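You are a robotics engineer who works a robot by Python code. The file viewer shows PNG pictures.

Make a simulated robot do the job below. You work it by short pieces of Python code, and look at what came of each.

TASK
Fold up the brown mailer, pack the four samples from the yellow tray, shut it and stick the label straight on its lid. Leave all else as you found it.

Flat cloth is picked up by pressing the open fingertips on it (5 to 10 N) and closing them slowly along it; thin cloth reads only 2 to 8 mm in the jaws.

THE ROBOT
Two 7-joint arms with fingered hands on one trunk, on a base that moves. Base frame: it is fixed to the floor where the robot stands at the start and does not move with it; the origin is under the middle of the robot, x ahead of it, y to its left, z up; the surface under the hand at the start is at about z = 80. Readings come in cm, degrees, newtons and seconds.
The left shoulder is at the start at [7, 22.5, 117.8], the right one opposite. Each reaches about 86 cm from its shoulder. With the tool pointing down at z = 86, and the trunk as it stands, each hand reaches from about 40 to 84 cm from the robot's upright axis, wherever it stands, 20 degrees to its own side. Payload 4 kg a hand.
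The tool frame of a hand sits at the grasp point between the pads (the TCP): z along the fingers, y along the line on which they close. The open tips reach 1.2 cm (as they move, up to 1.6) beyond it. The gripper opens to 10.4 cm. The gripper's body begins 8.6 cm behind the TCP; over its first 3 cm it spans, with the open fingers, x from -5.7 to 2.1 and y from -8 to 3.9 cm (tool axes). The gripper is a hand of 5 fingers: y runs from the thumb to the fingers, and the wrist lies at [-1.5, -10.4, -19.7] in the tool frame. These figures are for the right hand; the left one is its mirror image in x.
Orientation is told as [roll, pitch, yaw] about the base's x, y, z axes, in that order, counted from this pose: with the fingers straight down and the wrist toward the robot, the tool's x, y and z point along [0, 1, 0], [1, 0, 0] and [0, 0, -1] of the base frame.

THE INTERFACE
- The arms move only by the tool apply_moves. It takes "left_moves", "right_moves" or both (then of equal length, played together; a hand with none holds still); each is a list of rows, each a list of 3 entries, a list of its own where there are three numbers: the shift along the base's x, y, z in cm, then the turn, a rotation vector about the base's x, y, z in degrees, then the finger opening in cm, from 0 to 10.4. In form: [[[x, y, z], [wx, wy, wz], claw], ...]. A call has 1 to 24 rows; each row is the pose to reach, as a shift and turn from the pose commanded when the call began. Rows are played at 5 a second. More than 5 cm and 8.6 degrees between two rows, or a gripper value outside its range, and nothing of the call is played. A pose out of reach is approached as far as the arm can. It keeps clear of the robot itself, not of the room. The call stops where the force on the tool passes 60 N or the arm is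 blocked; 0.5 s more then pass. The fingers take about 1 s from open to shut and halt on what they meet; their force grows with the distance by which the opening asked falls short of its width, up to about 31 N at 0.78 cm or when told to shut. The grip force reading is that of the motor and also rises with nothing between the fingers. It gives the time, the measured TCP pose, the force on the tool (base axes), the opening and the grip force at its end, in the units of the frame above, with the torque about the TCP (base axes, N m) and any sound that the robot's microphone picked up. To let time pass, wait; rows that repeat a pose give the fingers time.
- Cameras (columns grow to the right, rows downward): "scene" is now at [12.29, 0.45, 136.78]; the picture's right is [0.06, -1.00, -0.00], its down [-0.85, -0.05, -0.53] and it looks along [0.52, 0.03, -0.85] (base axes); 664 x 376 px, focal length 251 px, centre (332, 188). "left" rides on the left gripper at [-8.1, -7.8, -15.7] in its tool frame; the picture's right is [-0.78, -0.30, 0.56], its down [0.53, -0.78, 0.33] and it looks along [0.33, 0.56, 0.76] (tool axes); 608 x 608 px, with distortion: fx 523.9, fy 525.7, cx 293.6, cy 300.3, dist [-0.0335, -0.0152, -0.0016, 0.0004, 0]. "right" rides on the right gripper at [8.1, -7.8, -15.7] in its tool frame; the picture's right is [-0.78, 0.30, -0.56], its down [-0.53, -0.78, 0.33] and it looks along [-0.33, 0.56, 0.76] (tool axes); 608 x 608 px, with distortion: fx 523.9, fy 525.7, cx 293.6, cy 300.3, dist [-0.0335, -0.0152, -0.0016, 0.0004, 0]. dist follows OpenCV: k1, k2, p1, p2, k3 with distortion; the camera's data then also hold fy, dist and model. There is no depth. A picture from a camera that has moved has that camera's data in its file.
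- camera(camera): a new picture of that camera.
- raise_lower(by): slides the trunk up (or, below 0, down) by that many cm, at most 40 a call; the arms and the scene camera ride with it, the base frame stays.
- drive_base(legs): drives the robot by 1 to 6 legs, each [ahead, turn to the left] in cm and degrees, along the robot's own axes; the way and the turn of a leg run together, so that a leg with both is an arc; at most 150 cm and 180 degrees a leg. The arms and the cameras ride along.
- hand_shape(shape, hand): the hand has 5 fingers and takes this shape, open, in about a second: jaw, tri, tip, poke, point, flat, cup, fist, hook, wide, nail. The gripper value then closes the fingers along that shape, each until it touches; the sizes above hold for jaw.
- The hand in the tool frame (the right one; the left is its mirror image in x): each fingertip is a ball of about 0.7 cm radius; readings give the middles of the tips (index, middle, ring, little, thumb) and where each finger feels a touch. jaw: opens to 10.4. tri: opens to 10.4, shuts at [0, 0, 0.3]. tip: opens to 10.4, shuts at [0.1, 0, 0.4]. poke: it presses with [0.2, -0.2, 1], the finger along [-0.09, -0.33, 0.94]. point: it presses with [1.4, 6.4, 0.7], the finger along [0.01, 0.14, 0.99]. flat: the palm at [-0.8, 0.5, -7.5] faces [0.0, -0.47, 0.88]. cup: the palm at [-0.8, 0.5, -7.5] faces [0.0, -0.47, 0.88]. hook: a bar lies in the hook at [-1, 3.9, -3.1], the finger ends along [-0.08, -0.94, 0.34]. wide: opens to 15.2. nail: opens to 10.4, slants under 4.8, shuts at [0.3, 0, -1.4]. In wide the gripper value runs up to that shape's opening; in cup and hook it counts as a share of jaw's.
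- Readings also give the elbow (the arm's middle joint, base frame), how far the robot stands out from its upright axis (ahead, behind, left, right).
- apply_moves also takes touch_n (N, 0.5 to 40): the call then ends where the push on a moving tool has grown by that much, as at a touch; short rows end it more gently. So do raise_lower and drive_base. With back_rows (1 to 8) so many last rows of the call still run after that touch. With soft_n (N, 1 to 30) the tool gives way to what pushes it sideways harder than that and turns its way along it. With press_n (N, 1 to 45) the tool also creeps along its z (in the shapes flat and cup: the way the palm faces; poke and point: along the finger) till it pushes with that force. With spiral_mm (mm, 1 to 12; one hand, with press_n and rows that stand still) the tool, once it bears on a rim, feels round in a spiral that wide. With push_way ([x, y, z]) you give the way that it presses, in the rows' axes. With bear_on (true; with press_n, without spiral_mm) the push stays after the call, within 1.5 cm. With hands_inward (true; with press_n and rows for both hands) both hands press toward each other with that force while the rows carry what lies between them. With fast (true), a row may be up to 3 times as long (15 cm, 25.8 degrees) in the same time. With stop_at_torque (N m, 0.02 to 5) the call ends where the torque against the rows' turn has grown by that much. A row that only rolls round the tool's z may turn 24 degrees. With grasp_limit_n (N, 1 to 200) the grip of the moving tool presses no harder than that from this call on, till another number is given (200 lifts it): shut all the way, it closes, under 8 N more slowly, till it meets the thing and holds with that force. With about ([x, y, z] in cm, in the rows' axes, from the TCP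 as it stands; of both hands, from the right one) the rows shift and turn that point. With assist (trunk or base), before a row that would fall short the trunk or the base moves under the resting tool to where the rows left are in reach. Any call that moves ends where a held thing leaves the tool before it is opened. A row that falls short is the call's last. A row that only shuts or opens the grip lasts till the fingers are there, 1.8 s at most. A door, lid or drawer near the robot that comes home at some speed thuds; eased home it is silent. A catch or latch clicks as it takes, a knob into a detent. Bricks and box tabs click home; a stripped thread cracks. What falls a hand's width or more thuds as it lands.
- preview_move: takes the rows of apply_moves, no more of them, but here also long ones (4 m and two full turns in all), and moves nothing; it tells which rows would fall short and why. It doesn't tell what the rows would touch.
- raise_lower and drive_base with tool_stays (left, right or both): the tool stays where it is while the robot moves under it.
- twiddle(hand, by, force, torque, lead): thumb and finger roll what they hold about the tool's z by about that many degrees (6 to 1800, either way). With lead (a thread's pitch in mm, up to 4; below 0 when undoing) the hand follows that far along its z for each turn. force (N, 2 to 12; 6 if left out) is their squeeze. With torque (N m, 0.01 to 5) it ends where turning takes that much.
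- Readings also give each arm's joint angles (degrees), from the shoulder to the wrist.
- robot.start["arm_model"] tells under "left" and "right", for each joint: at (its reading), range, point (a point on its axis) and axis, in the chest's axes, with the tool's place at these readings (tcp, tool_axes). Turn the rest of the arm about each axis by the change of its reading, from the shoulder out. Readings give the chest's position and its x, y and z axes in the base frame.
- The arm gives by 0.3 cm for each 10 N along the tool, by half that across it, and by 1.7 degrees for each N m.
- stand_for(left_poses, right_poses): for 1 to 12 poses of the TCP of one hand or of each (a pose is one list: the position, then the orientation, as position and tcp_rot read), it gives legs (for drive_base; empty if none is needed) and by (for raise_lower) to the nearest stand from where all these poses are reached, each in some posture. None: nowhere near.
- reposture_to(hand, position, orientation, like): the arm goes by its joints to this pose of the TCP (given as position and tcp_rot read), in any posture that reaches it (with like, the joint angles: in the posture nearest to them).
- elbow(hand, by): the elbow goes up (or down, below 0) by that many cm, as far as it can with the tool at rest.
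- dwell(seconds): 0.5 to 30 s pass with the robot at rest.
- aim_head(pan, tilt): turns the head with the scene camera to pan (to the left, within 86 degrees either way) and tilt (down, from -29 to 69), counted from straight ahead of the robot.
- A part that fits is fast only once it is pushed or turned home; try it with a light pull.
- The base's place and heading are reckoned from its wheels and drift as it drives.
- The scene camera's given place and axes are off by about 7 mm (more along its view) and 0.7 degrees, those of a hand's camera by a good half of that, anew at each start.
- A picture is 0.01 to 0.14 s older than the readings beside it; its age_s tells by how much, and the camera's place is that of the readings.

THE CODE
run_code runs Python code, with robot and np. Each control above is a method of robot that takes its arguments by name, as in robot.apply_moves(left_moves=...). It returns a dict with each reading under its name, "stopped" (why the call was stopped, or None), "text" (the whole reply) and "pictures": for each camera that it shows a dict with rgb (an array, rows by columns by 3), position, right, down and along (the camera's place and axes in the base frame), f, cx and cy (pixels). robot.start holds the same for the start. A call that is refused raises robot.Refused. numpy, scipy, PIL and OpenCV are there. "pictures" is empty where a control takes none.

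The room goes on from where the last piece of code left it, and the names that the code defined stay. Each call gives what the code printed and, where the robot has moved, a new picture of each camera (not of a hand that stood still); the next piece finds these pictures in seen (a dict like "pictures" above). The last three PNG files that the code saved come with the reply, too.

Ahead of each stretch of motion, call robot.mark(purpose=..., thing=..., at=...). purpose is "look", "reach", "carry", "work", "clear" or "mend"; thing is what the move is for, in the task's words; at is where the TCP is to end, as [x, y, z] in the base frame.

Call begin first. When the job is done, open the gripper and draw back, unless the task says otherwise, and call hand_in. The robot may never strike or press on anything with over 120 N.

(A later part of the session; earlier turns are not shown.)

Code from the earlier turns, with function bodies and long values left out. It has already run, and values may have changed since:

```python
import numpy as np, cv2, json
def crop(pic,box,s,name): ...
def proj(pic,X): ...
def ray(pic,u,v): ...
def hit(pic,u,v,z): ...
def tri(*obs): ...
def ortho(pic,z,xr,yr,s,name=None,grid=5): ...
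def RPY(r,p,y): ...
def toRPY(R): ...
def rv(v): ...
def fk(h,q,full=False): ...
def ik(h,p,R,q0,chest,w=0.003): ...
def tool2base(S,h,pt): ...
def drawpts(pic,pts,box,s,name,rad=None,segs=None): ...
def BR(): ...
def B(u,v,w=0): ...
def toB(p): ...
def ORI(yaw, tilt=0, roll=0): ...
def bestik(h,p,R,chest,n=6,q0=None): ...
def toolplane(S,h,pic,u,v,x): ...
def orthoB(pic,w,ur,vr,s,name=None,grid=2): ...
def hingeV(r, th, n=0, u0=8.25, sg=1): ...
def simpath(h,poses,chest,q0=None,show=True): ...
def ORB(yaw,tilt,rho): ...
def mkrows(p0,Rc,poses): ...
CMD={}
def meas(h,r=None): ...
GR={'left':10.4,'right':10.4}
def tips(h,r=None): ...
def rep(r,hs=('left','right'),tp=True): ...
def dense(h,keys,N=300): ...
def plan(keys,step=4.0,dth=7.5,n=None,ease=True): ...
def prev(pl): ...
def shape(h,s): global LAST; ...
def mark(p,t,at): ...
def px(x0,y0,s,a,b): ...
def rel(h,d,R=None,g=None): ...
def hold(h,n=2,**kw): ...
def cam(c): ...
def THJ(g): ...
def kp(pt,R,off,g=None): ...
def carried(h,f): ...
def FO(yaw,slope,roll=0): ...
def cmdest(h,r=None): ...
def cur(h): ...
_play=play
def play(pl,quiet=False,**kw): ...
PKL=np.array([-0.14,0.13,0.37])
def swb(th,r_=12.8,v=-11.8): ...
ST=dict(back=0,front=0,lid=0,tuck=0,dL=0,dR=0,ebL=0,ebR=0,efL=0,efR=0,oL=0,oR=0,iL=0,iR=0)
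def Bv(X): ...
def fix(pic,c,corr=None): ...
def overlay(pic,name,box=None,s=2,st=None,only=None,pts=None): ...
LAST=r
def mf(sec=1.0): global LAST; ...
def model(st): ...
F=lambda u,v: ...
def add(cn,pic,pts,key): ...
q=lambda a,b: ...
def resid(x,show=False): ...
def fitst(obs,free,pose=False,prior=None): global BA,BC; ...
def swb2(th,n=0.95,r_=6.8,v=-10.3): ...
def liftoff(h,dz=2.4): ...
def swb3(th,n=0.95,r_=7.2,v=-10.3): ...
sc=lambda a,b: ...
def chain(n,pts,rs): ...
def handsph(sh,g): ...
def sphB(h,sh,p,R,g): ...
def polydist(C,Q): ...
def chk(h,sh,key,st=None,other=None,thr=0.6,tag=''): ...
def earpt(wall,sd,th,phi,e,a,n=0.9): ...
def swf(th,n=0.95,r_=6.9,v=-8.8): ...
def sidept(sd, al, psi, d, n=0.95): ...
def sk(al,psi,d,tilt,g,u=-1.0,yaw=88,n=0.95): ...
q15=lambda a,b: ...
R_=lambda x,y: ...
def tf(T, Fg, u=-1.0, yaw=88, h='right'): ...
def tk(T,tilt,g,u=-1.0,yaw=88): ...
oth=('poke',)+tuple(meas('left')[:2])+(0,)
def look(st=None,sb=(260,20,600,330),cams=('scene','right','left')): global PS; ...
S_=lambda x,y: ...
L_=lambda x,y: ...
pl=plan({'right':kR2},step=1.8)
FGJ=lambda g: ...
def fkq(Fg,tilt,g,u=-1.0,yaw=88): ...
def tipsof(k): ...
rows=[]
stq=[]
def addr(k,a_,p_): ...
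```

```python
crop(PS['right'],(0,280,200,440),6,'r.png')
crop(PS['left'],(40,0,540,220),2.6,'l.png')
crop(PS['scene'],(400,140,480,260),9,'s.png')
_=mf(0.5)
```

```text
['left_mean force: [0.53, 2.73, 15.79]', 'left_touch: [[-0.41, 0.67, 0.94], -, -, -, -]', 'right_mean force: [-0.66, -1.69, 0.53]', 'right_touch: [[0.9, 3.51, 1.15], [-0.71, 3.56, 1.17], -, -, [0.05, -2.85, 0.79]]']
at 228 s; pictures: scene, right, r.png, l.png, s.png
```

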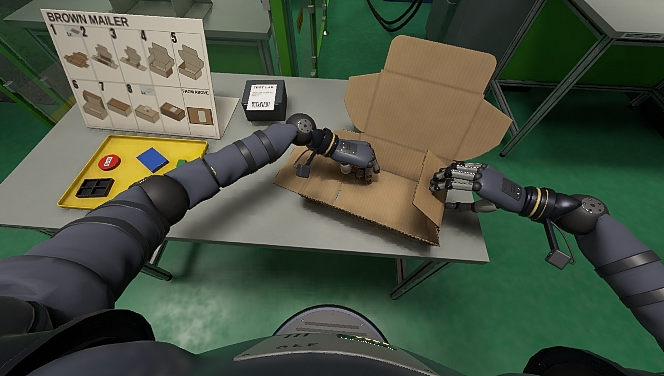

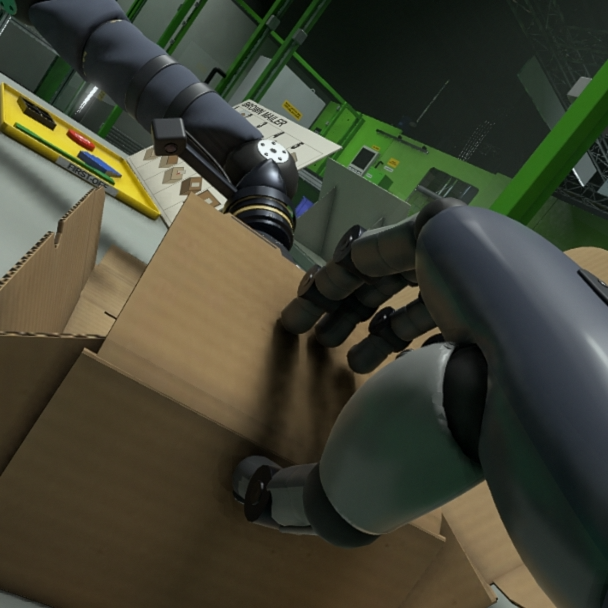

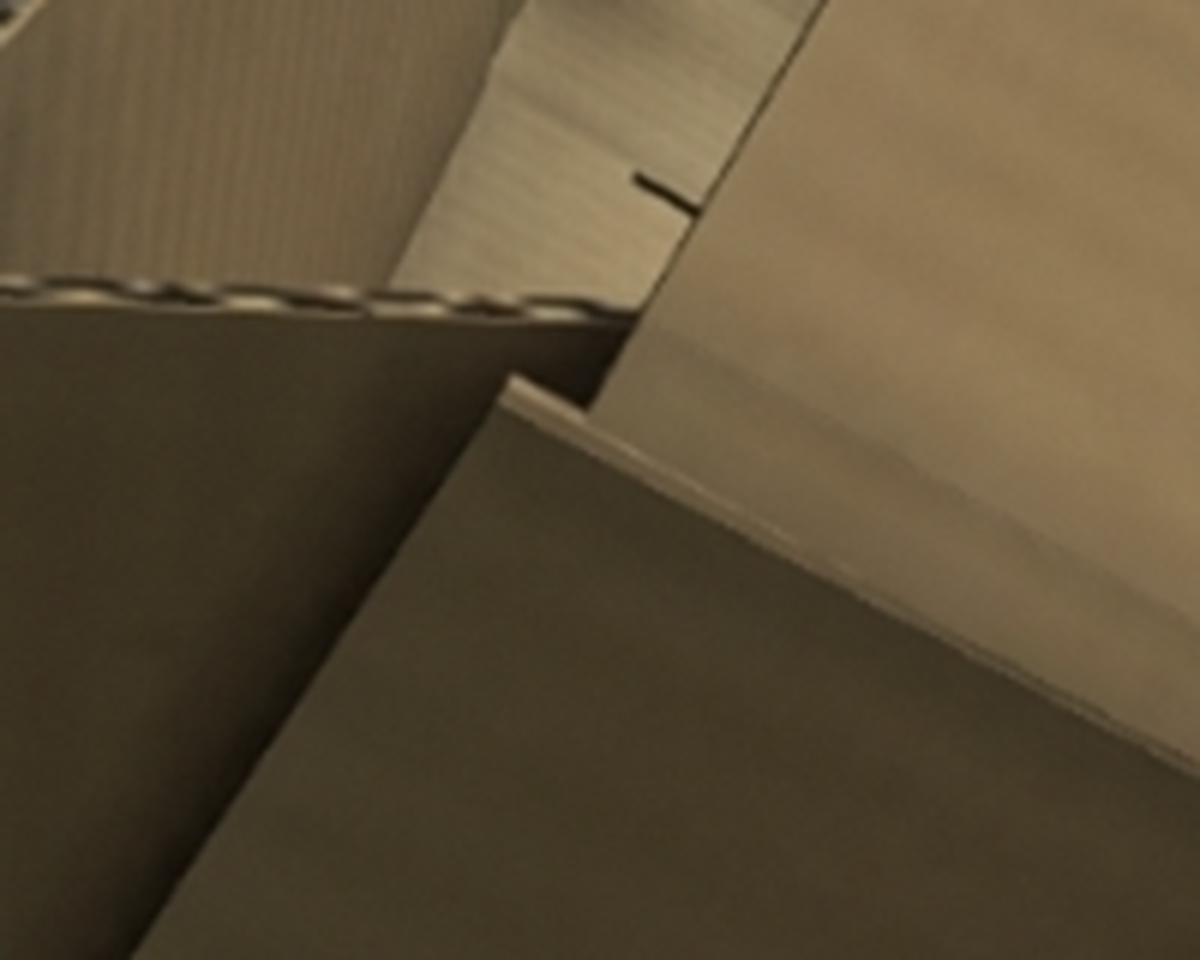

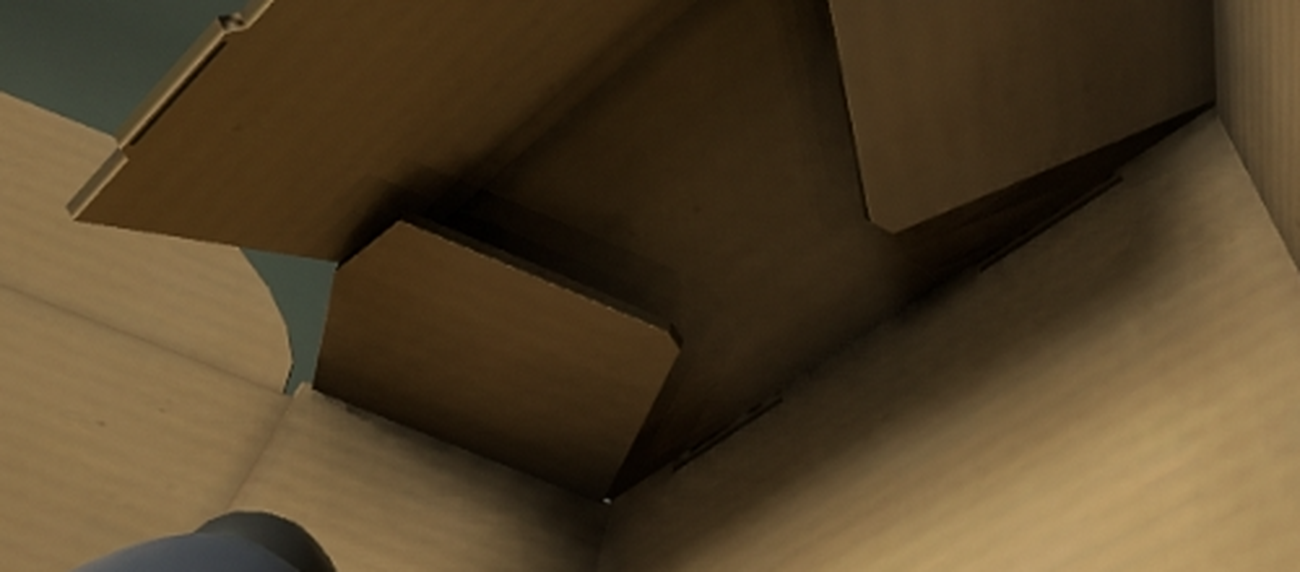

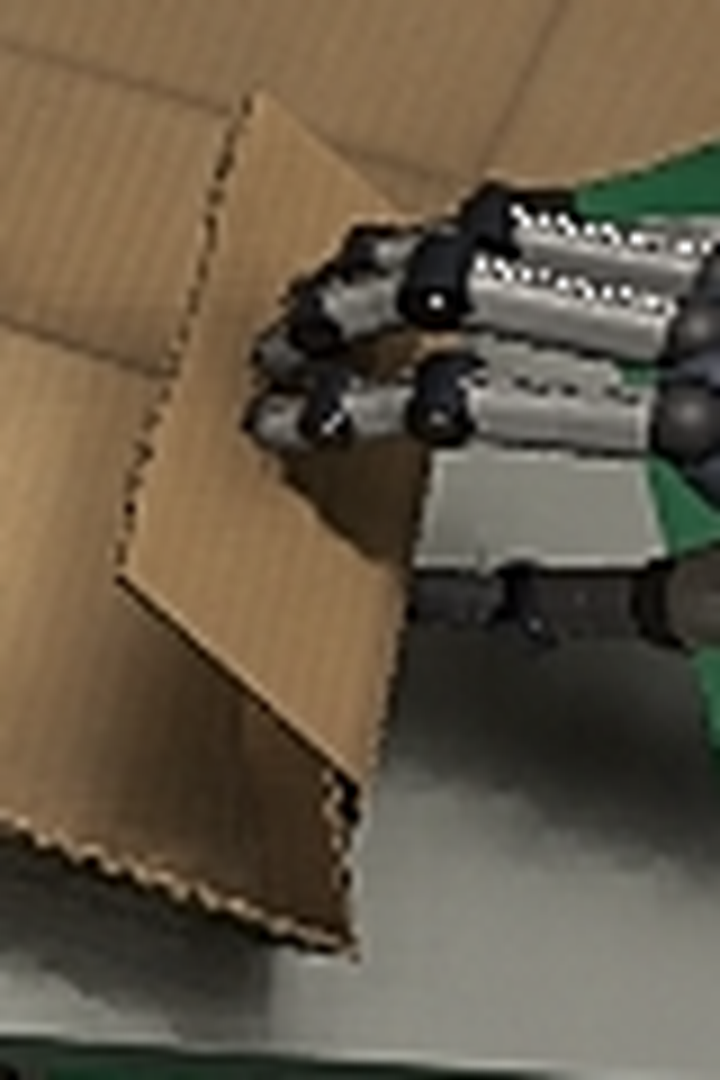

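```python
rep(_); print(_['text'])
look()
```

```text
t 228.1 stopped: None | chest [-0.23, 0.2, 117.75]
  left tcpB [2.44 6.78 0.99] rot [0.2, -22.5, -95.5] F [0.8, 2.2, 15.4] T [-0.12, 0.08, -0.02] w 0.0 0.0 q [49.0, 20.1, -65.0, 75.6, 104.1, -53.0, -67.7] elb [31.56, 32.18, 97.86]
     tipsB [[2.35, 6.33, 0.64], [2.84, 9.05, 5.12], [4.19, 10.07, 5.88], [5.24, 10.59, 6.37], [1.4, 8.41, 4.59]]
  right tcpB [ -1.23 -10.32  10.21] rot [0.1, -44.5, 69.2] F [-0.6, -1.9, 1.0] T [0.06, 0.01, -0.01] w 5.4 1.3 q [-11.7, 57.1, -3.2, 109.5, 135.7, -51.3, -87.1] elb [5.08, -49.88, 99.61]
     tipsB [[-1.74, -7.59, 12.23], [-0.02, -7.44, 12.62], [1.68, -8.12, 12.48], [2.96, -8.97, 13.42], [-1.36, -12.37, 7.68]]
  > left_mean force: [0.53, 2.73, 15.79]
  > left_still pressing with: 16
  > left_touch: [[-0.41, 0.67, 0.94], -, -, -, -]
  > right_mean force: [-0.66, -1.69, 0.53]
  > right_touch: [[0.9, 3.51, 1.15], [-0.71, 3.56, 1.17], -, -, [0.05, -2.85, 0.79]]
clock: 228.1
left_position: [50.13, -6.7, 80.99]
left_tcp_rot: [0.2, -22.5, -95.5]
left_ft_force: [0.8, 2.2, 15.4]
left_mean force: [0.53, 2.73, 15.79]
left_still pressing with: 16
left_ft_torque: [-0.12, 0.08, -0.02]
left_gripper_width: 0.0
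left_gripper_force: 0.0
left_shape: poke
left_fingertips: [[-0.19, 0.25, 0.48], [0.93, -0.37, -4.62], [2.48, -0.71, -5.58], [3.62, -0.77, -6.13], [-0.62, -0.31, -4.03]]
left_touch: [[-0.41, 0.67, 0.94], -, -, -, -]
left_joint angles: [49.0, 20.1, -65.0, 75.6, 104.1, -53.0, -67.7]
left_elbow: [31.56, 32.18, 97.86]
right_position: [41.14, -21.7, 90.21]
right_tcp_rot: [0.1, -44.5, 69.2]
right_ft_force: [-0.6, -1.9, 1.0]
right_mean force: [-0.66, -1.69, 0.53]
right_ft_torque: [0.06, 0.01, -0.01]
right_gripper_width: 5.4
right_gripper_force: 1.3
right_shape: jaw
right_fingertips: [[0.6, 3.35, 0.46], [-1.11, 3.77, 0.33], [-2.83, 3.23, -0.01], [-4.14, 3.32, -1.25], [0.06, -3.24, 0.37]]
right_touch: [[0.9, 3.51, 1.15], [-0.71, 3.56, 1.17], -, -, [0.05, -2.85, 0.79]]
right_joint angles: [-11.7, 57.1, -3.2, 109.5, 135.7, -51.3, -87.1]
right_elbow: [5.08, -49.88, 99.61]
trunk travel left (down, up): [-67.3, 26.7]
robot x, y, heading: [0.06, -0.21, -0.1]
stands out: [58.7, 27.0, 40.1, 57.8]
chest position: [-0.23, 0.2, 117.75]
chest axes: [[1.0, 0.0, 0.0015], [0.0, 1.0, -0.0003], [-0.0015, 0.0003, 1.0]]
head pan, tilt: [3.6, 58.3]
at 228 s; pictures: s.png, r.png, l.png
```

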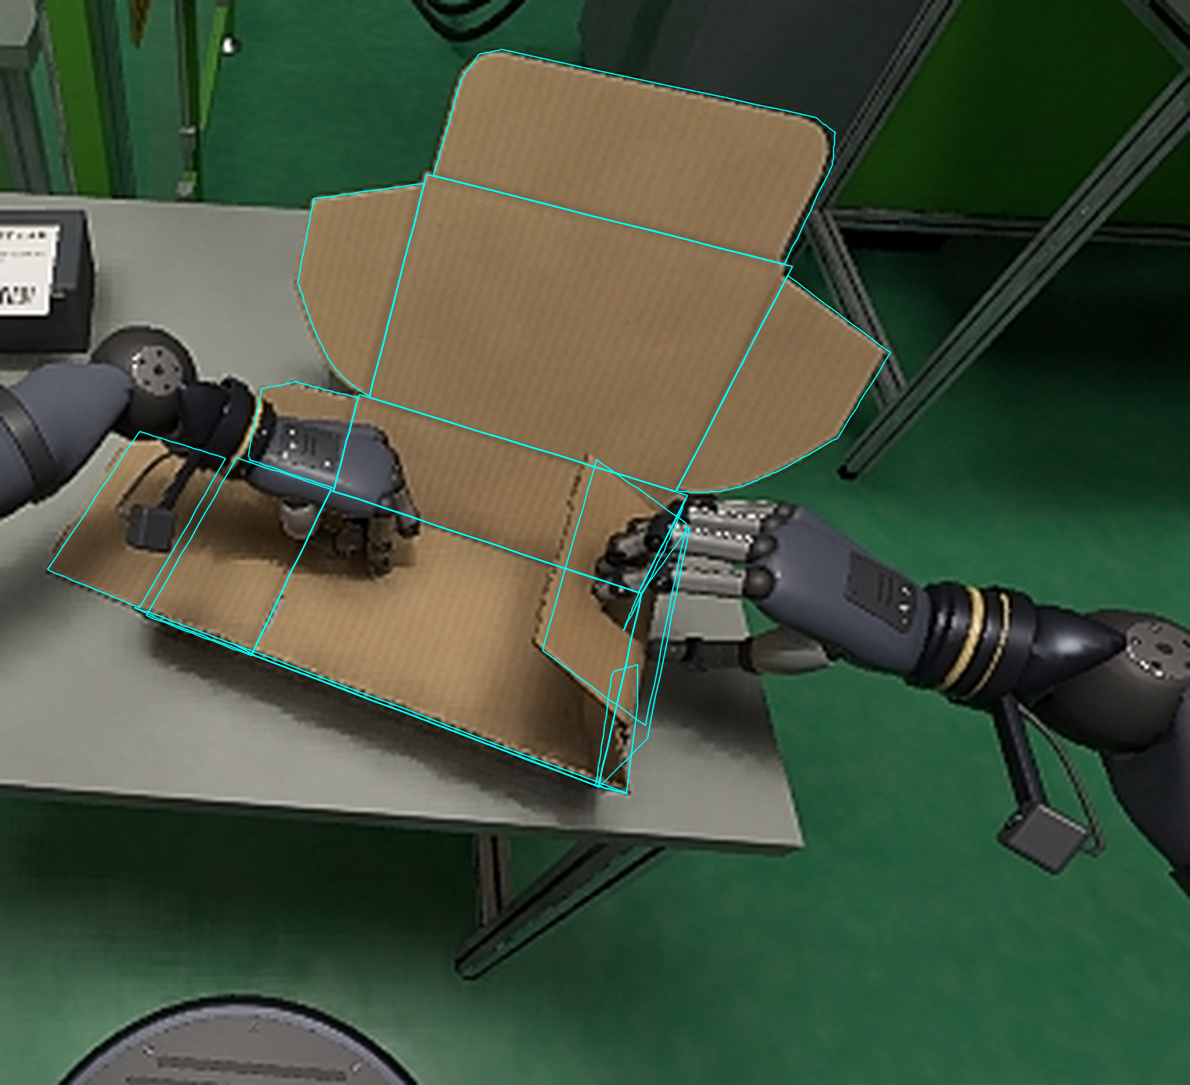

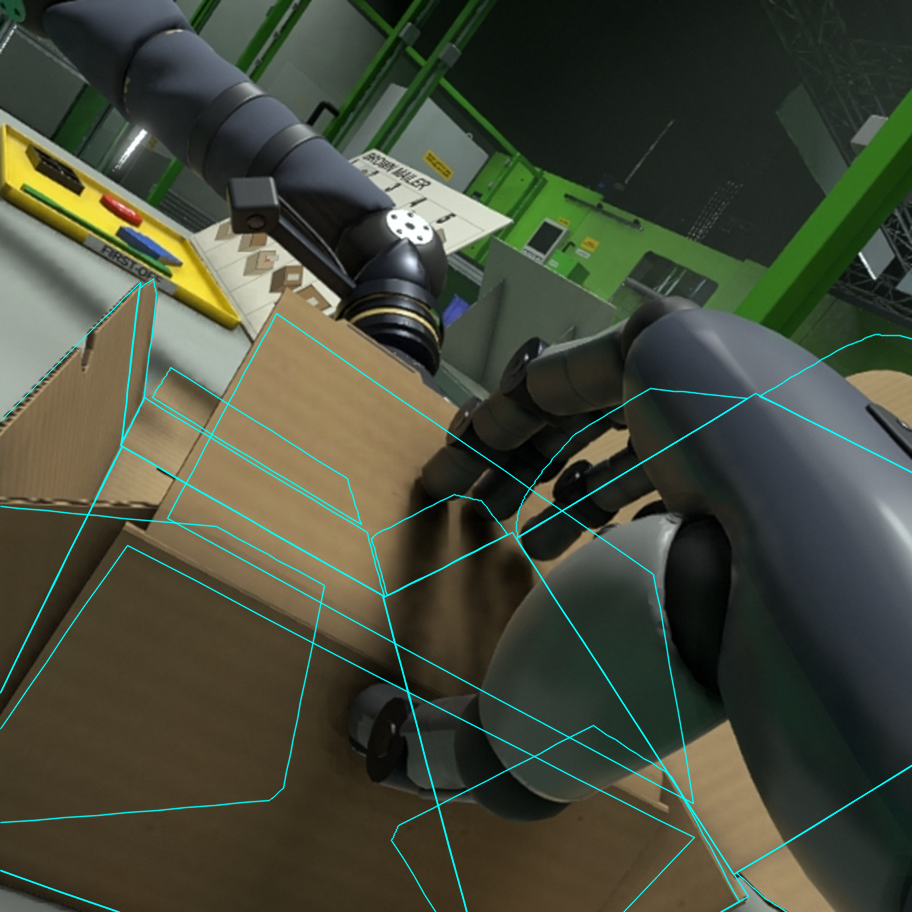

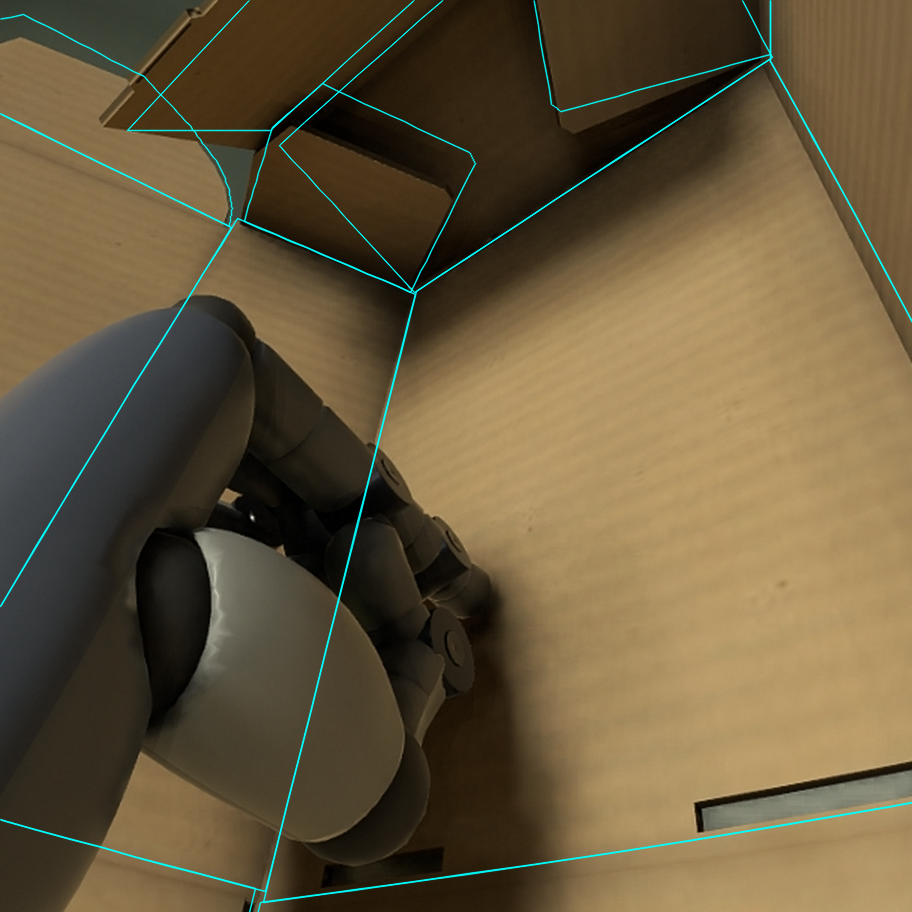

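```python
_=mf(1.0); rep(_,hs=('right',)); print(_['right_fingertips'])
```

```text
['left_mean force: [0.24, 2.71, 15.21]', 'left_touch: [[-0.46, 0.6, 1.0], -, -, -, -]', 'right_mean force: [-0.31, -1.33, 1.87]', 'right_touch: [[0.92, 3.43, 1.21], [-0.68, 3.44, 1.13], -, -, [0.04, -2.95, 0.9]]']
t 229.1 stopped: None | chest [-0.23, 0.21, 117.75]
  right tcpB [ -1.23 -10.32  10.23] rot [0.1, -44.5, 69.2] F [0.5, -0.4, 1.6] T [0.05, -0.01, -0.03] w 5.24 0.4 q [-11.8, 57.0, -3.1, 109.5, 135.7, -51.3, -87.1] elb [5.08, -49.88, 99.61]
     tipsB [[-1.76, -7.78, 12.21], [-0.06, -7.51, 12.54], [1.6, -8.42, 12.28], [3.01, -9.15, 13.25], [-1.31, -12.47, 7.68]]
  > left_mean force: [0.24, 2.71, 15.21]
  > left_still pressing with: 16
  > left_touch: [[-0.46, 0.6, 1.0], -, -, -, -]
  > right_mean force: [-0.31, -1.33, 1.87]
  > right_touch: [[0.92, 3.43, 1.21], [-0.68, 3.44, 1.13], -, -, [0.04, -2.95, 0.9]]
[[0.61, 3.18, 0.35], [-1.08, 3.65, 0.35], [-2.76, 2.86, -0.07], [-4.2, 3.05, -1.24], [0.0, -3.32, 0.31]]
at 229 s; pictures: scene
```

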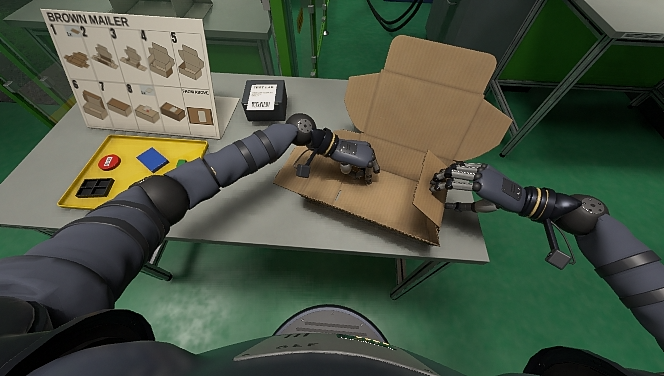

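```python
ST.update(oR=96,iR=56,ebR=113,efR=112,back=61.5,lid=1.5,front=65.5)
def fpt(th,v,r_=7.0,n=0.95):
    t=np.radians(th); return B(-8.25-r_*np.cos(t)-n*np.sin(t),v,0.24+r_*np.sin(t)-n*np.cos(t))
print(PKL)
pR,RR=meas('right')[:2]
othR=('jaw',pR,RR,5.3)
R_a=ORI(-58,48)
k0=liftoff('left')
kL1=[k0,kp(B(0.5,5.5,9.5),ORI(-70,28),PKL,0),kp(B(-7,2,12.0),ORI(-65,38),PKL,0),kp(B(-13.5,-3,10),R_a,PKL,0),kp(fpt(62,-5,7.0,1.6),R_a,PKL,0)]
kL2=[kp(fpt(t_,-5),R_a,PKL,0) for t_ in (68,78,89)]
pl=plan({'left':kL1},step=3.5)
for k in pl['left']:
    print(np.round(toB(k[0]),1),end=' '); chk('left','poke',k,None,other=othR,thr=1.0)
for k,t_ in zip(kL2,(68,78,89)):
    print(np.round(toB(k[0]),1),end=' '); chk('left','poke',k,dict(front=t_),other=othR,thr=1.0)
prev(plan({'left':kL1+kL2},step=3.5))
```

```text
[-0.14  0.13  0.37]
Traceback (most recent call last):
  File "code88", line 11, in <module>
    pl=plan({'left':kL1},step=3.5)
  File "code10", line 27, in plan
    D={h:dense(h,k) for h,k in keys.items()}; C={}
         ~~~~~^^^^^
  File "code10", line 20, in dense
    p0,Rc=cur(h); K=[(p0,Rc,GR[h])]+[(np.array(p,float),R,GR[h] if g is None else g) for p,R,g in keys]
                                                                                         ^^^^^
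ValueError: not enough values to unpack (expected 3, got 2)
at 229 s; pictures: none, as the robot has not moved
```

```python
print([ (np.round(toB(k[0]),2),k[2]) for k in k0])
kL1=list(k0)+kL1[1:]
pl=plan({'left':kL1},step=3.5)
for k in pl['left']:
    print(np.round(toB(k[0]),1),end=' '); chk('left','poke',k,None,other=othR,thr=1.0)
for k,t_ in zip(kL2,(68,78,89)):
    print(np.round(toB(k[0]),1),end=' '); chk('left','poke',k,dict(front=t_),other=othR,thr=1.0)
prev(plan({'left':kL1+kL2},step=3.5))
```

```text
[(array([2.46, 6.65, 1.72]), None), (array([2.46, 6.65, 2.92]), None)]
[2.5 6.7 2.2]  
[2.4 6.6 4.8]  
[1.9 6.4 6.9]  
[1.2 6.1 8.6]  
[ 0.1  5.6 10.1]  
[-2.7  4.4 11.4]  
[-5.7  3.  12.1]  
[-8.7  1.4 12.1]  
[-11.5  -0.4  11.6]  
[-13.6  -2.5  10.3]  
[-13.2  -4.    7.4]  front/idx 1.0; front/idxtip 0.9
[-13.   -4.6   5.8]  front/mid 0.7; front/ring -0.1; front/lit -0.1
[-11.8  -4.6   6.5]  front/idx 0.2; front/idxtip 0.3; front/mid 0.1; front/ring -0.1; front/lit 0.8
[-10.7  -4.6   7. ]  front/idx 0.4; front/idxtip 0.3; front/mid 0.4; front/ring 0.0; front/lit 0.8
[-9.4 -4.6  7.4]  front/idx 0.5; front/idxtip 0.3; front/mid 0.7; front/ring 0.2; front/lit 0.8
13 rows; every row is in reach
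at 229 s; pictures: scene
```

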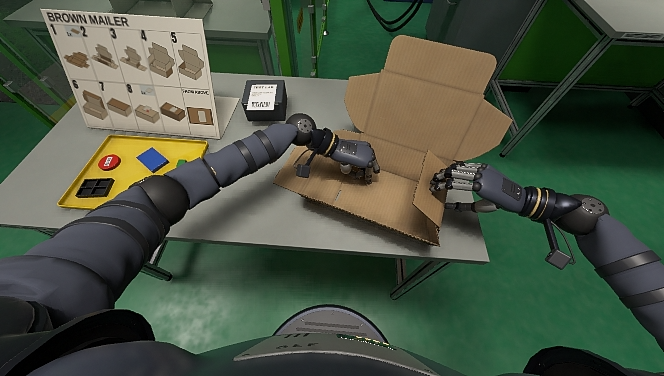

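```python
import io,contextlib
def chks(*a,**k):
    f=io.StringIO()
    with contextlib.redirect_stdout(f): chk(*a,**k)
    return f.getvalue().strip()
for yw,tl,ro in [(-58,48,20),(-58,48,-20),(-40,48,0),(-40,55,0),(-30,50,0),(-50,40,20),(-50,40,-20),(-50,40,-30),(-50,40,30)]:
    R_=ORI(yw,tl,ro)
    print((yw,tl,ro),np.round(R_[:,2]@BR(),2), '|', chks('left','poke',kp(fpt(65,-5,7.2),R_,PKL,0),dict(front=65),other=othR,thr=1.2),'|',chks('left','poke',kp(fpt(89,-5,7.2),R_,PKL,0),dict(front=89),other=othR,thr=1.2))
```

```text
(-58, 48, 20) [ 0.59 -0.51 -0.63] | front/idx 0.4; front/idxtip 0.3; front/mid 0.9; front/ring 1.0 | front/idx 0.6; front/idxtip 0.3
(-58, 48, -20) [ 0.2  -0.75 -0.63] | front/idx -0.3; front/idxtip 0.3; front/mid -0.5; front/midtip 0.7; front/ring -0.3; front/ringtip 0.2; front/lit 0.5; front/littip 0.6 | front/idx 0.3; front/idxtip 0.3; front/mid 0.1; front/ring -0.6; front/ringtip 0.5; front/lit 0.2; front/littip 0.5
(-40, 48, 0) [ 0.57 -0.48 -0.67] | front/idx 0.2; front/idxtip 0.3; front/mid 1.0; front/ring 0.7; front/lit 0.9 | front/idx 0.5; front/idxtip 0.3
(-40, 55, 0) [ 0.63 -0.53 -0.57] | front/idx 0.3; front/idxtip 0.3; front/mid 1.0; front/ring 0.7; front/lit 0.7 | front/idx 0.6; front/idxtip 0.3
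(-30, 50, 0) [ 0.66 -0.38 -0.64] | front/idx 0.3; front/idxtip 0.3 | front/idx 0.5; front/idxtip 0.3
(-50, 40, 20) [ 0.61 -0.32 -0.72] | front/idx 0.3; front/idxtip 0.3 | front/idx 0.6; front/idxtip 0.3; iR/ring 0.8
(-50, 40, -20) [ 0.21 -0.66 -0.72] | front/idx -0.3; front/idxtip 0.3; front/mid -0.2; front/ring -0.4; front/ringtip 0.8; front/lit 0.4; front/littip 0.9 | front/idx 0.2; front/idxtip 0.3; front/mid 0.4; front/ring -0.3; front/lit 0.1; front/littip 1.1
(-50, 40, -30) [ 0.12 -0.74 -0.66] | front/idx -0.5; front/idxtip 0.3; front/mid -0.6; front/midtip 0.7; front/ring -0.5; front/ringtip 0.1; front/lit 0.2; front/littip 0.3 | front/idx 0.1; front/idxtip 0.3; front/mid 0.0; front/ring -0.8; front/ringtip 0.5; front/lit -0.1; front/littip 0.2
(-50, 40, 30) [ 0.71 -0.25 -0.66] | front/idx 0.4; front/idxtip 0.3 | front/idx 0.7; front/idxtip 0.3
at 229 s; pictures: none, as the robot has not moved
```

```python
R_a=ORI(-60,48,25)
kL1=list(liftoff('left'))+[kp(B(0.5,5.5,9.5),ORI(-70,28,5),PKL,0),kp(B(-7,2,12.0),ORI(-65,38,15),PKL,0),kp(B(-13.3,-3.3,10),R_a,PKL,0),kp(fpt(64,-5,7.1,1.5),R_a,PKL,0)]
kL2=[kp(fpt(t_,-5,7.1),R_a,PKL,0) for t_ in (68,78,89)]
pl=plan({'left':kL1},step=3.5)
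for k in pl['left']:
    s_=chks('left','poke',k,None,other=othR,thr=1.0)
    if s_: print(np.round(toB(k[0]),1),s_)
prev(plan({'left':kL1+kL2},step=3.5))
mark('reach','brown mailer: front wall',kL1[-1][0])
r=play(pl)
look()
```

```text
[-13.   -4.1   7.7] front/idx 0.9; front/idxtip 0.6
13 rows; every row is in reach
t 232.6 stopped: None | chest [0.07, -0.01, 117.9]
  left tcpB [-12.96  -4.52   6.  ] rot [34.0, -42.1, -103.6] F [0.4, -0.8, 0.7] T [-0.01, -0.03, 0.04] w 0.0 0.0 q [20.0, 31.8, -71.3, 119.4, 44.2, -9.9, -39.7] elb [17.59, 38.39, 90.67]
     tipsB [[-12.92, -4.84, 5.79], [-15.05, -1.51, 8.98], [-14.43, -0.08, 9.99], [-13.87, 0.76, 10.76], [-15.92, -2.54, 8.01]]
  > right_touch: [-, [-1.38, 4.79, 1.22], -, -, -]
  > left joints allow a turn about the tool's z of: [130.0, -60.0]
at 233 s; pictures: scene, right, left, s.png, r.png, l.png
```

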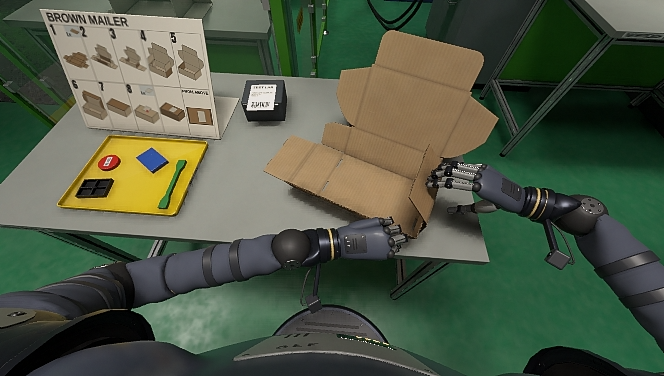

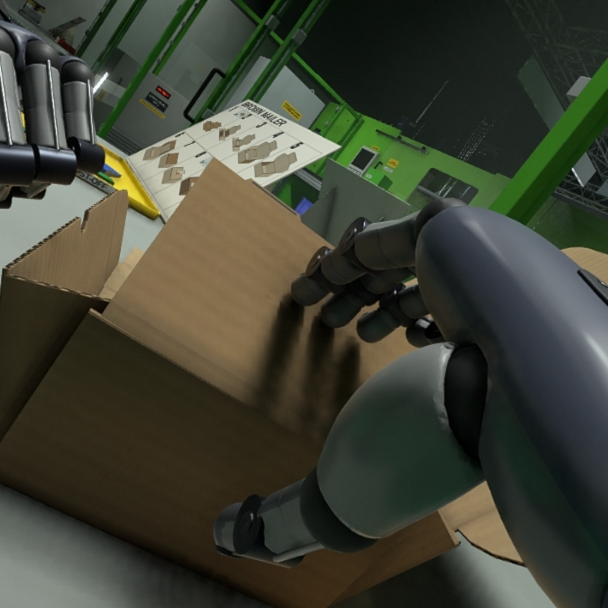

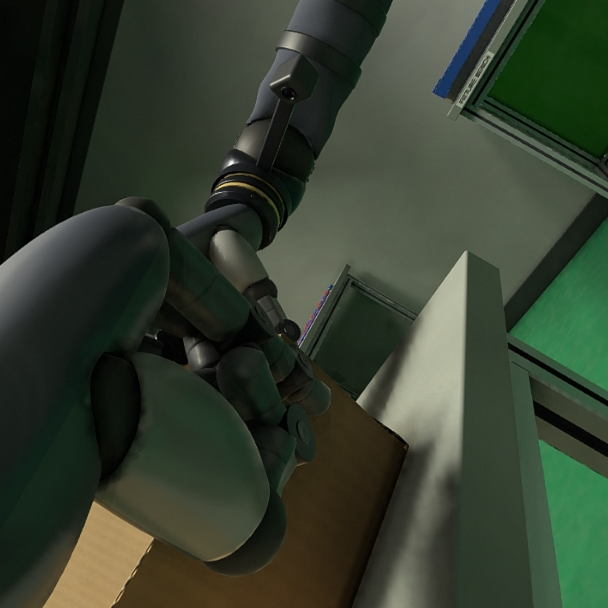

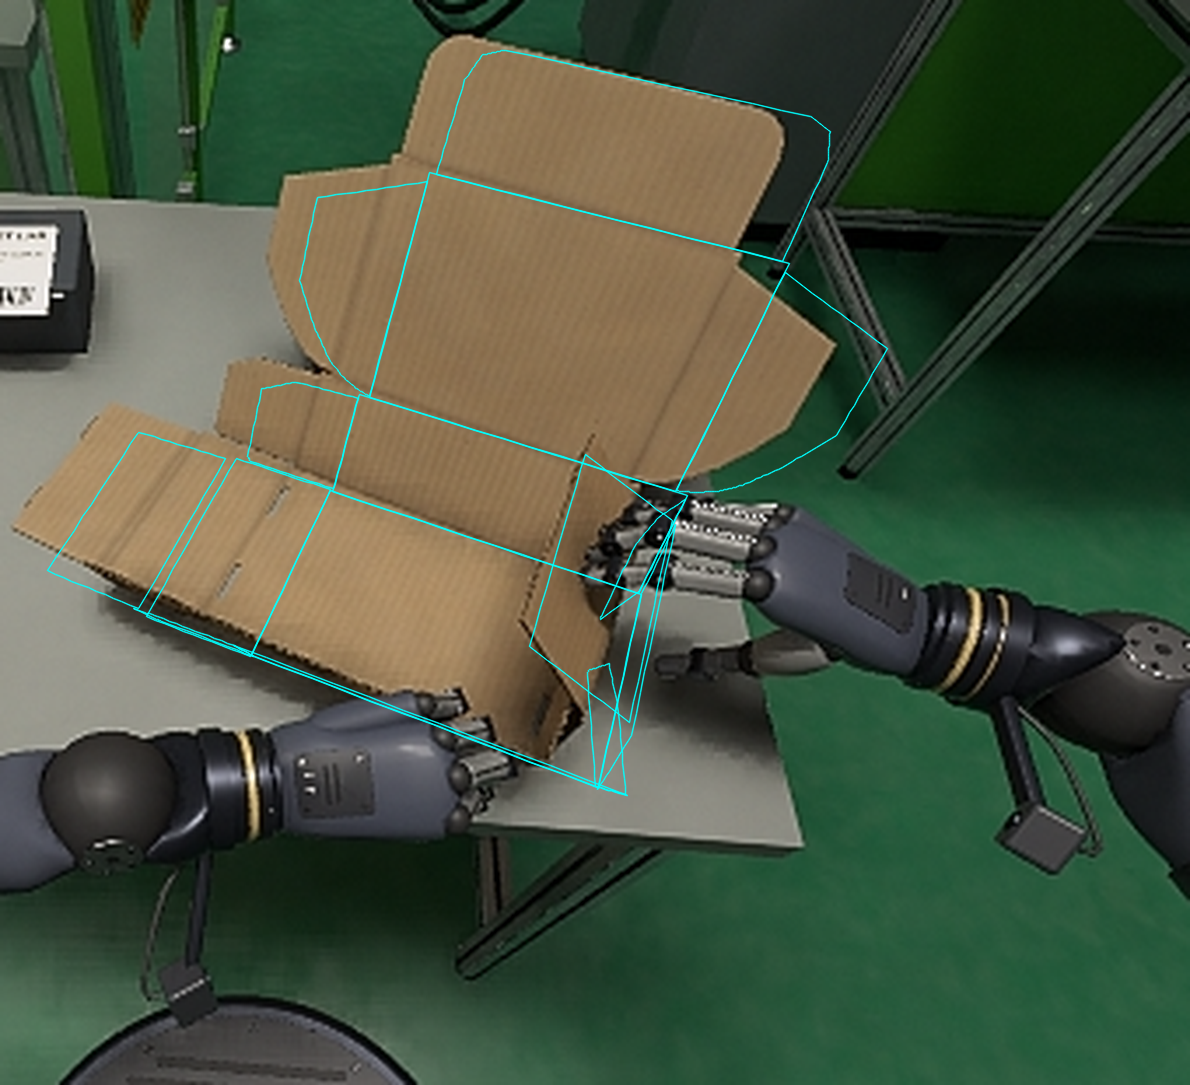

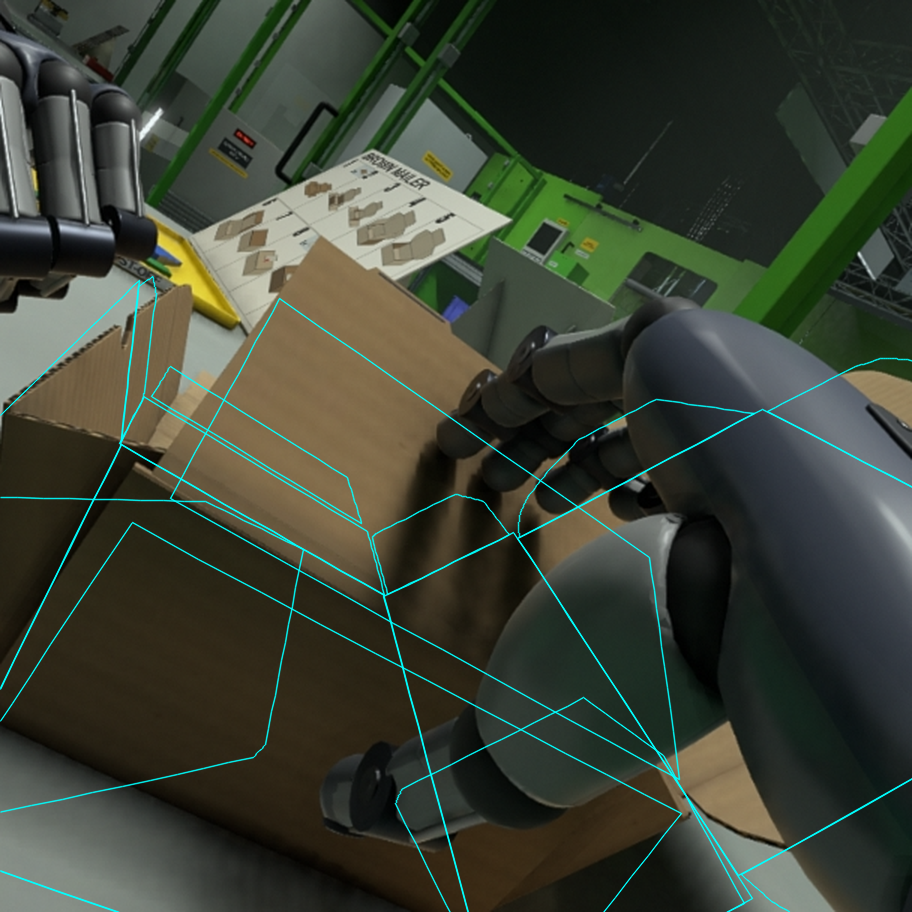

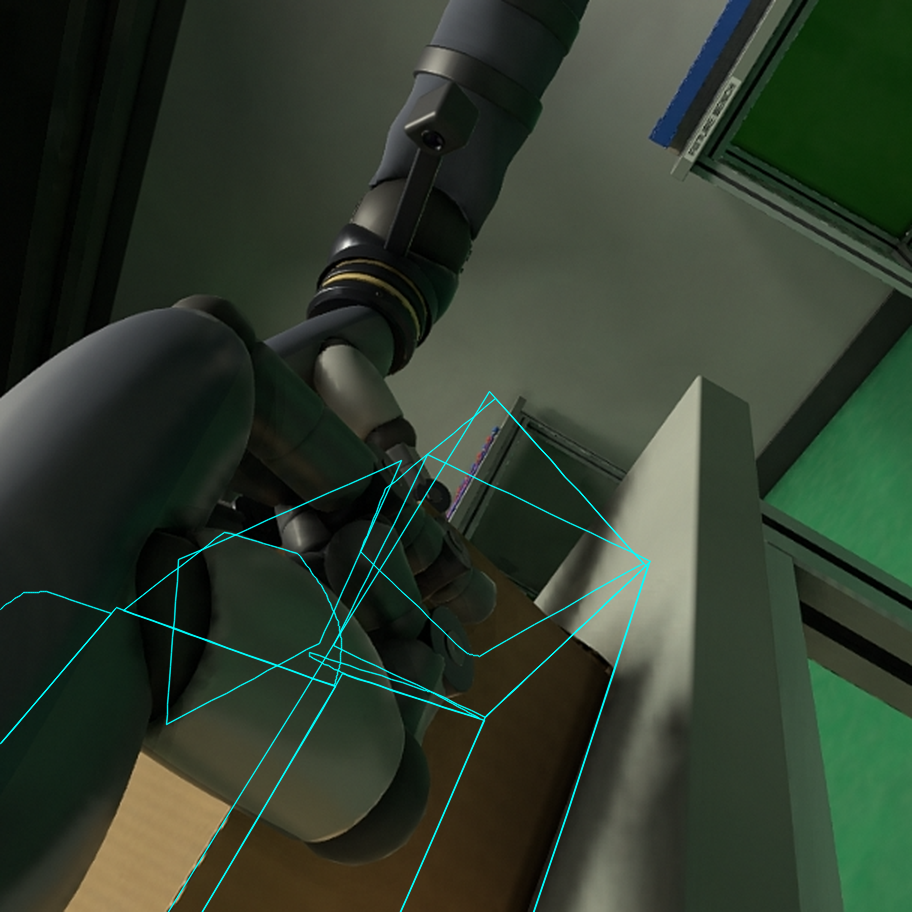

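```python
rep(LAST); print(LAST['right_fingertips'])
crop(PS['scene'],(255,25,505,250),5,'s.png')
crop(PS['right'],(0,140,500,608),2.4,'r.png')
```

```text
t 232.6 stopped: None | chest [0.07, -0.01, 117.9]
  left tcpB [-12.96  -4.52   6.  ] rot [34.0, -42.1, -103.6] F [0.4, -0.8, 0.7] T [-0.01, -0.03, 0.04] w 0.0 0.0 q [20.0, 31.8, -71.3, 119.4, 44.2, -9.9, -39.7] elb [17.59, 38.39, 90.67]
     tipsB [[-12.92, -4.84, 5.79], [-15.05, -1.51, 8.98], [-14.43, -0.08, 9.99], [-13.87, 0.76, 10.76], [-15.92, -2.54, 8.01]]
  right tcpB [ -1.21 -10.29  10.04] rot [0.0, -44.5, 69.2] F [0.2, -0.1, 0.9] T [0.06, -0.03, -0.02] w 8.29 0.1 q [-11.8, 56.9, -3.2, 109.4, 135.7, -51.4, -87.3] elb [5.08, -49.88, 99.61]
     tipsB [[-1.7, -6.63, 13.1], [-0.0, -6.67, 13.03], [1.69, -7.01, 13.37], [3.06, -8.03, 14.57], [-1.32, -13.64, 6.39]]
  > right_touch: [-, [-1.38, 4.79, 1.22], -, -, -]
  > left joints allow a turn about the tool's z of: [130.0, -60.0]
[[0.62, 4.74, 0.37], [-1.08, 4.71, 0.43], [-2.79, 4.74, -0.01], [-4.19, 4.89, -1.54], [-0.01, -4.95, 0.25]]
at 233 s; pictures: s.png, r.png
```

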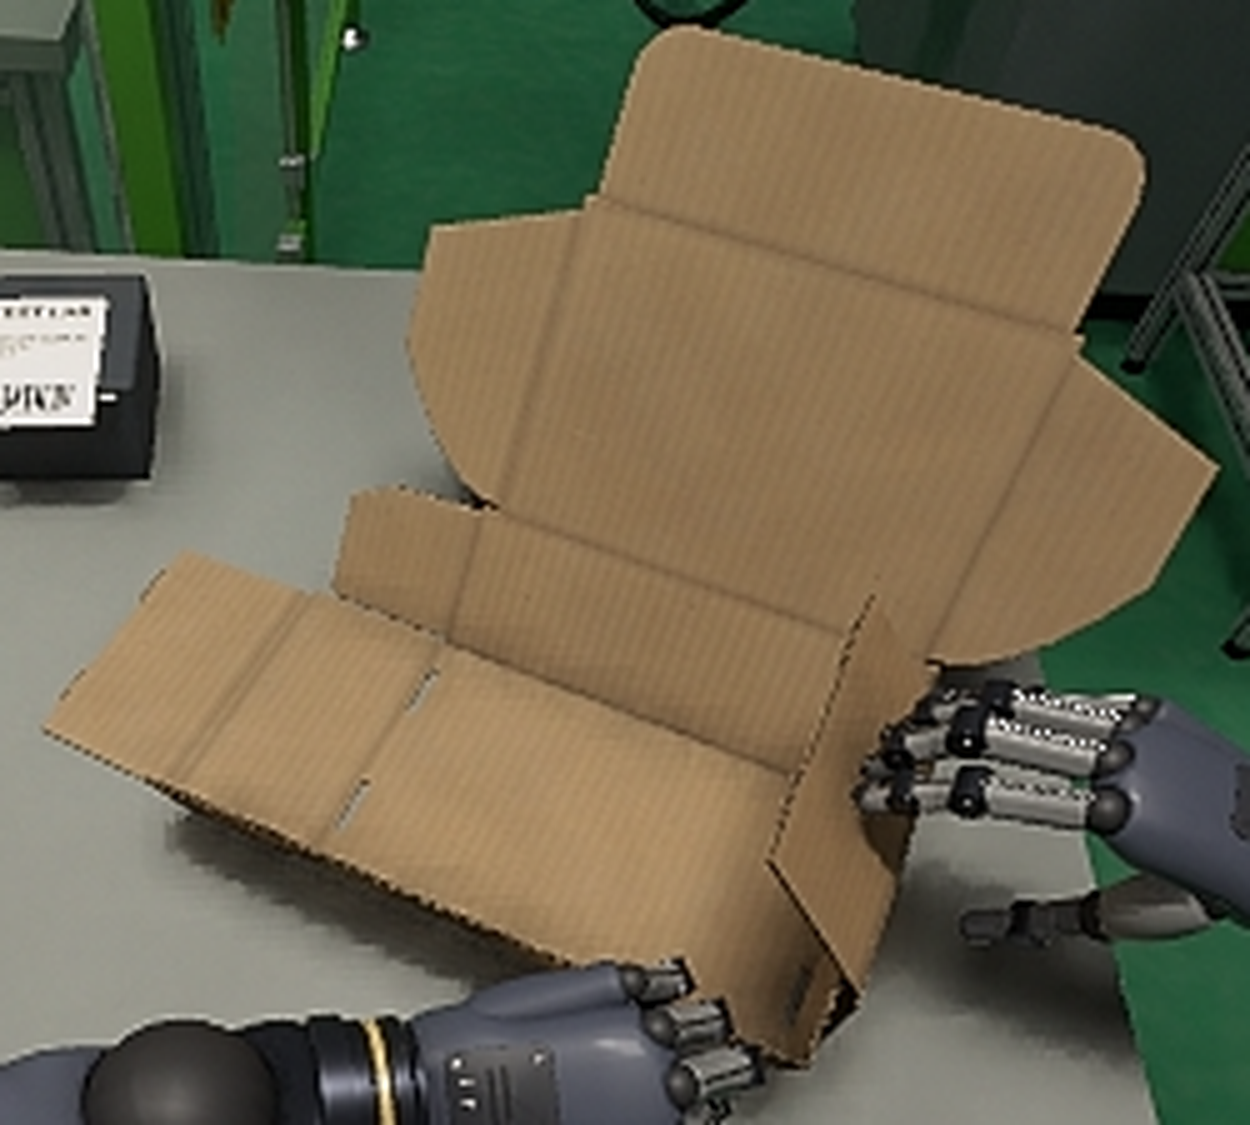

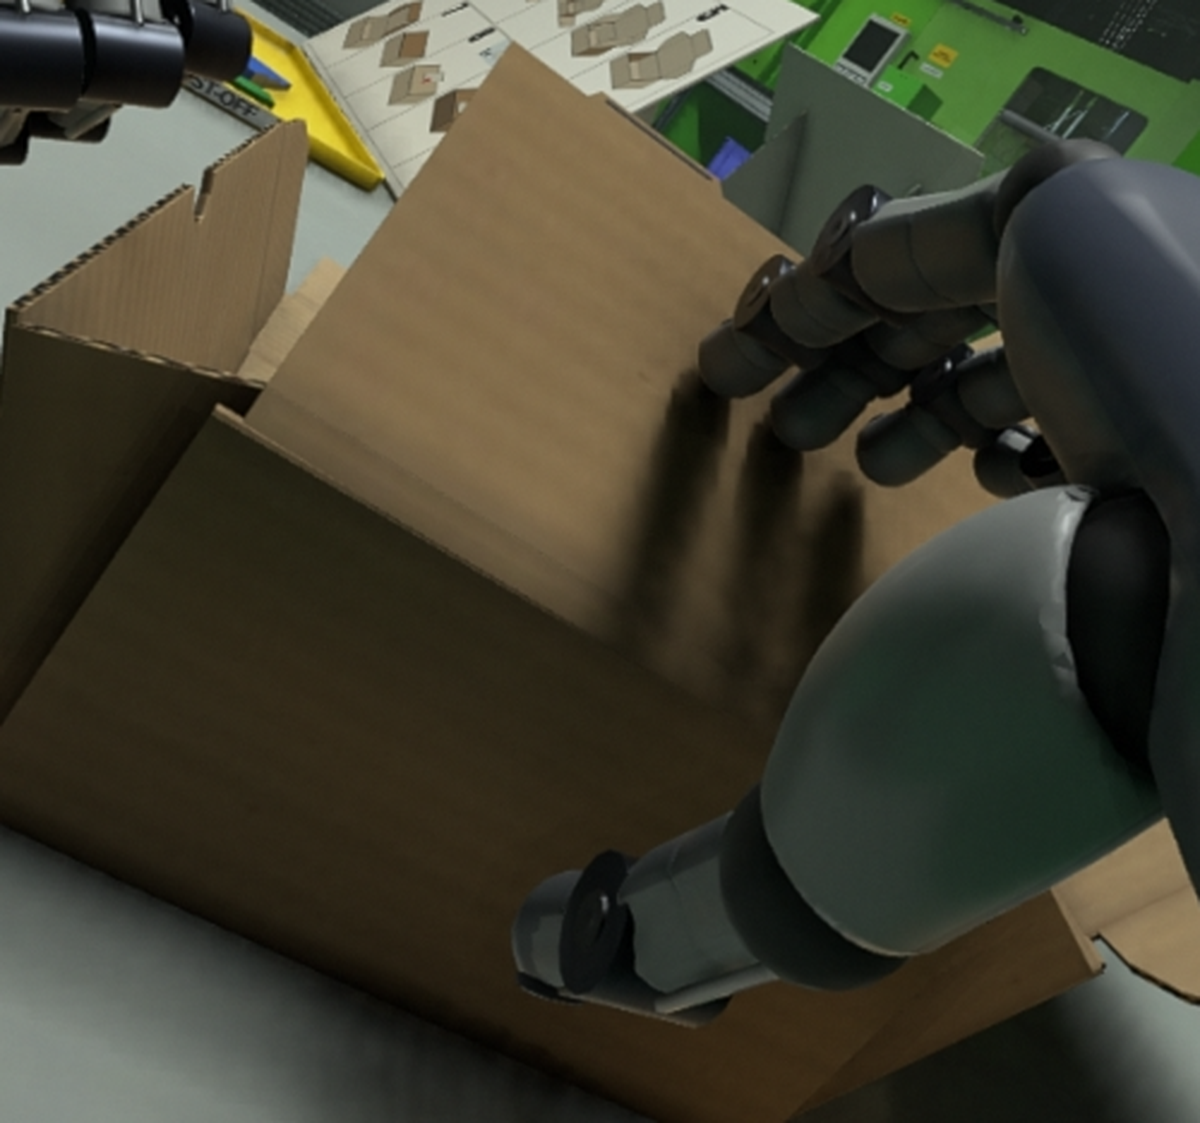

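```python
model_old=model
def c1of(psi): return psi*0.85 if psi<100 else min(90,85+(psi-100)/16)
def sidept(sd,al,psi,d,n=0.95,c1=None):
    s=1 if sd in (1,'L') else -1
    dv=lambda a: np.array([s*np.cos(np.radians(a)),np.sin(np.radians(a))])
    P=np.array([s*12.6,0.24])
    if d<0: return P+dv(al)*(-d)+dv(al-90)*n
    c1=c1of(psi) if c1 is None else c1
    return P+dv(al)*8.45+dv(al+c1)*0.8+dv(al+psi)*d+dv(al+psi-90)*n
def model(st):
    M=model_old(st)
    for S,s in (('R',-1),('L',1)):
        al,ps_=st['o'+S],st['i'+S]; c1=st.get('c'+S)
        a=sidept(s,al,ps_,0,0,c1); b=sidept(s,al,ps_,8.0,0,c1); t=sidept(s,al,ps_,-8.45,0)
        M['i'+S]=np.array([[7.95,*a],[7.7,*b],[-7.7,*b],[-7.95,*a]])
        M['s'+S]=np.array([[7.95,*t],[7.95,*a],[-7.95,*a],[-7.95,*t]])
    return M
S_=lambda x,y:(255+x/5,25+y/5)
R_=lambda x,y:(x/2.4,140+y/2.4)
ps,pl_,pr=PS['scene'],PS['left'],PS['right']
ST.update(oR=85,iR=50)
obs=[('scene',ps,('front',2),S_(808,1066)),('scene',ps,('iR',2),S_(768,862)),('scene',ps,('iR',1),S_(877,597)),
('scene',ps,('dR',6),S_(1219,467)),('scene',ps,('dL',6),S_(434,229)),('scene',ps,('lid',1),S_(587,198)),('scene',ps,('lid',2),S_(1083,339)),
('scene',ps,('iL',2),S_(46,728)),('scene',ps,('iL',1),S_(186,551)),('scene',ps,('back',0),S_(445,640)),
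('right',pr,('iR',2),R_(514,42)),('right',pr,('oR',2),R_(219,404)),('right',pr,('front',2),R_(18,312)),('right',pr,('back',2),R_(1100,968)),
('left',pl_,('front',3),(407,446))]
print(np.round(model(ST)['back'],1),np.round(model(ST)['iL'],1))
fitst(obs,['front','back','lid','oR','iR'],pose=True)
look()
```

```text
[[  8.2  12.4   0.2]
 [ 12.2  12.4   7.6]
 [ 12.2 -12.4   7.6]
 [  8.2 -12.4   0.2]] [[ 8.  21.8  0.2]
 [ 7.7 29.8  0.2]
 [-7.7 29.8  0.2]
 [-8.  21.8  0.2]]
{'front': np.float64(67.6), 'back': np.float64(61.8), 'lid': np.float64(0.7), 'oR': np.float64(83.4), 'iR': np.float64(49.8)} [47.3  -8.78 80.  ] -22.33 res 2.1 0.88
at 233 s; pictures: s.png, r.png, l.png
```

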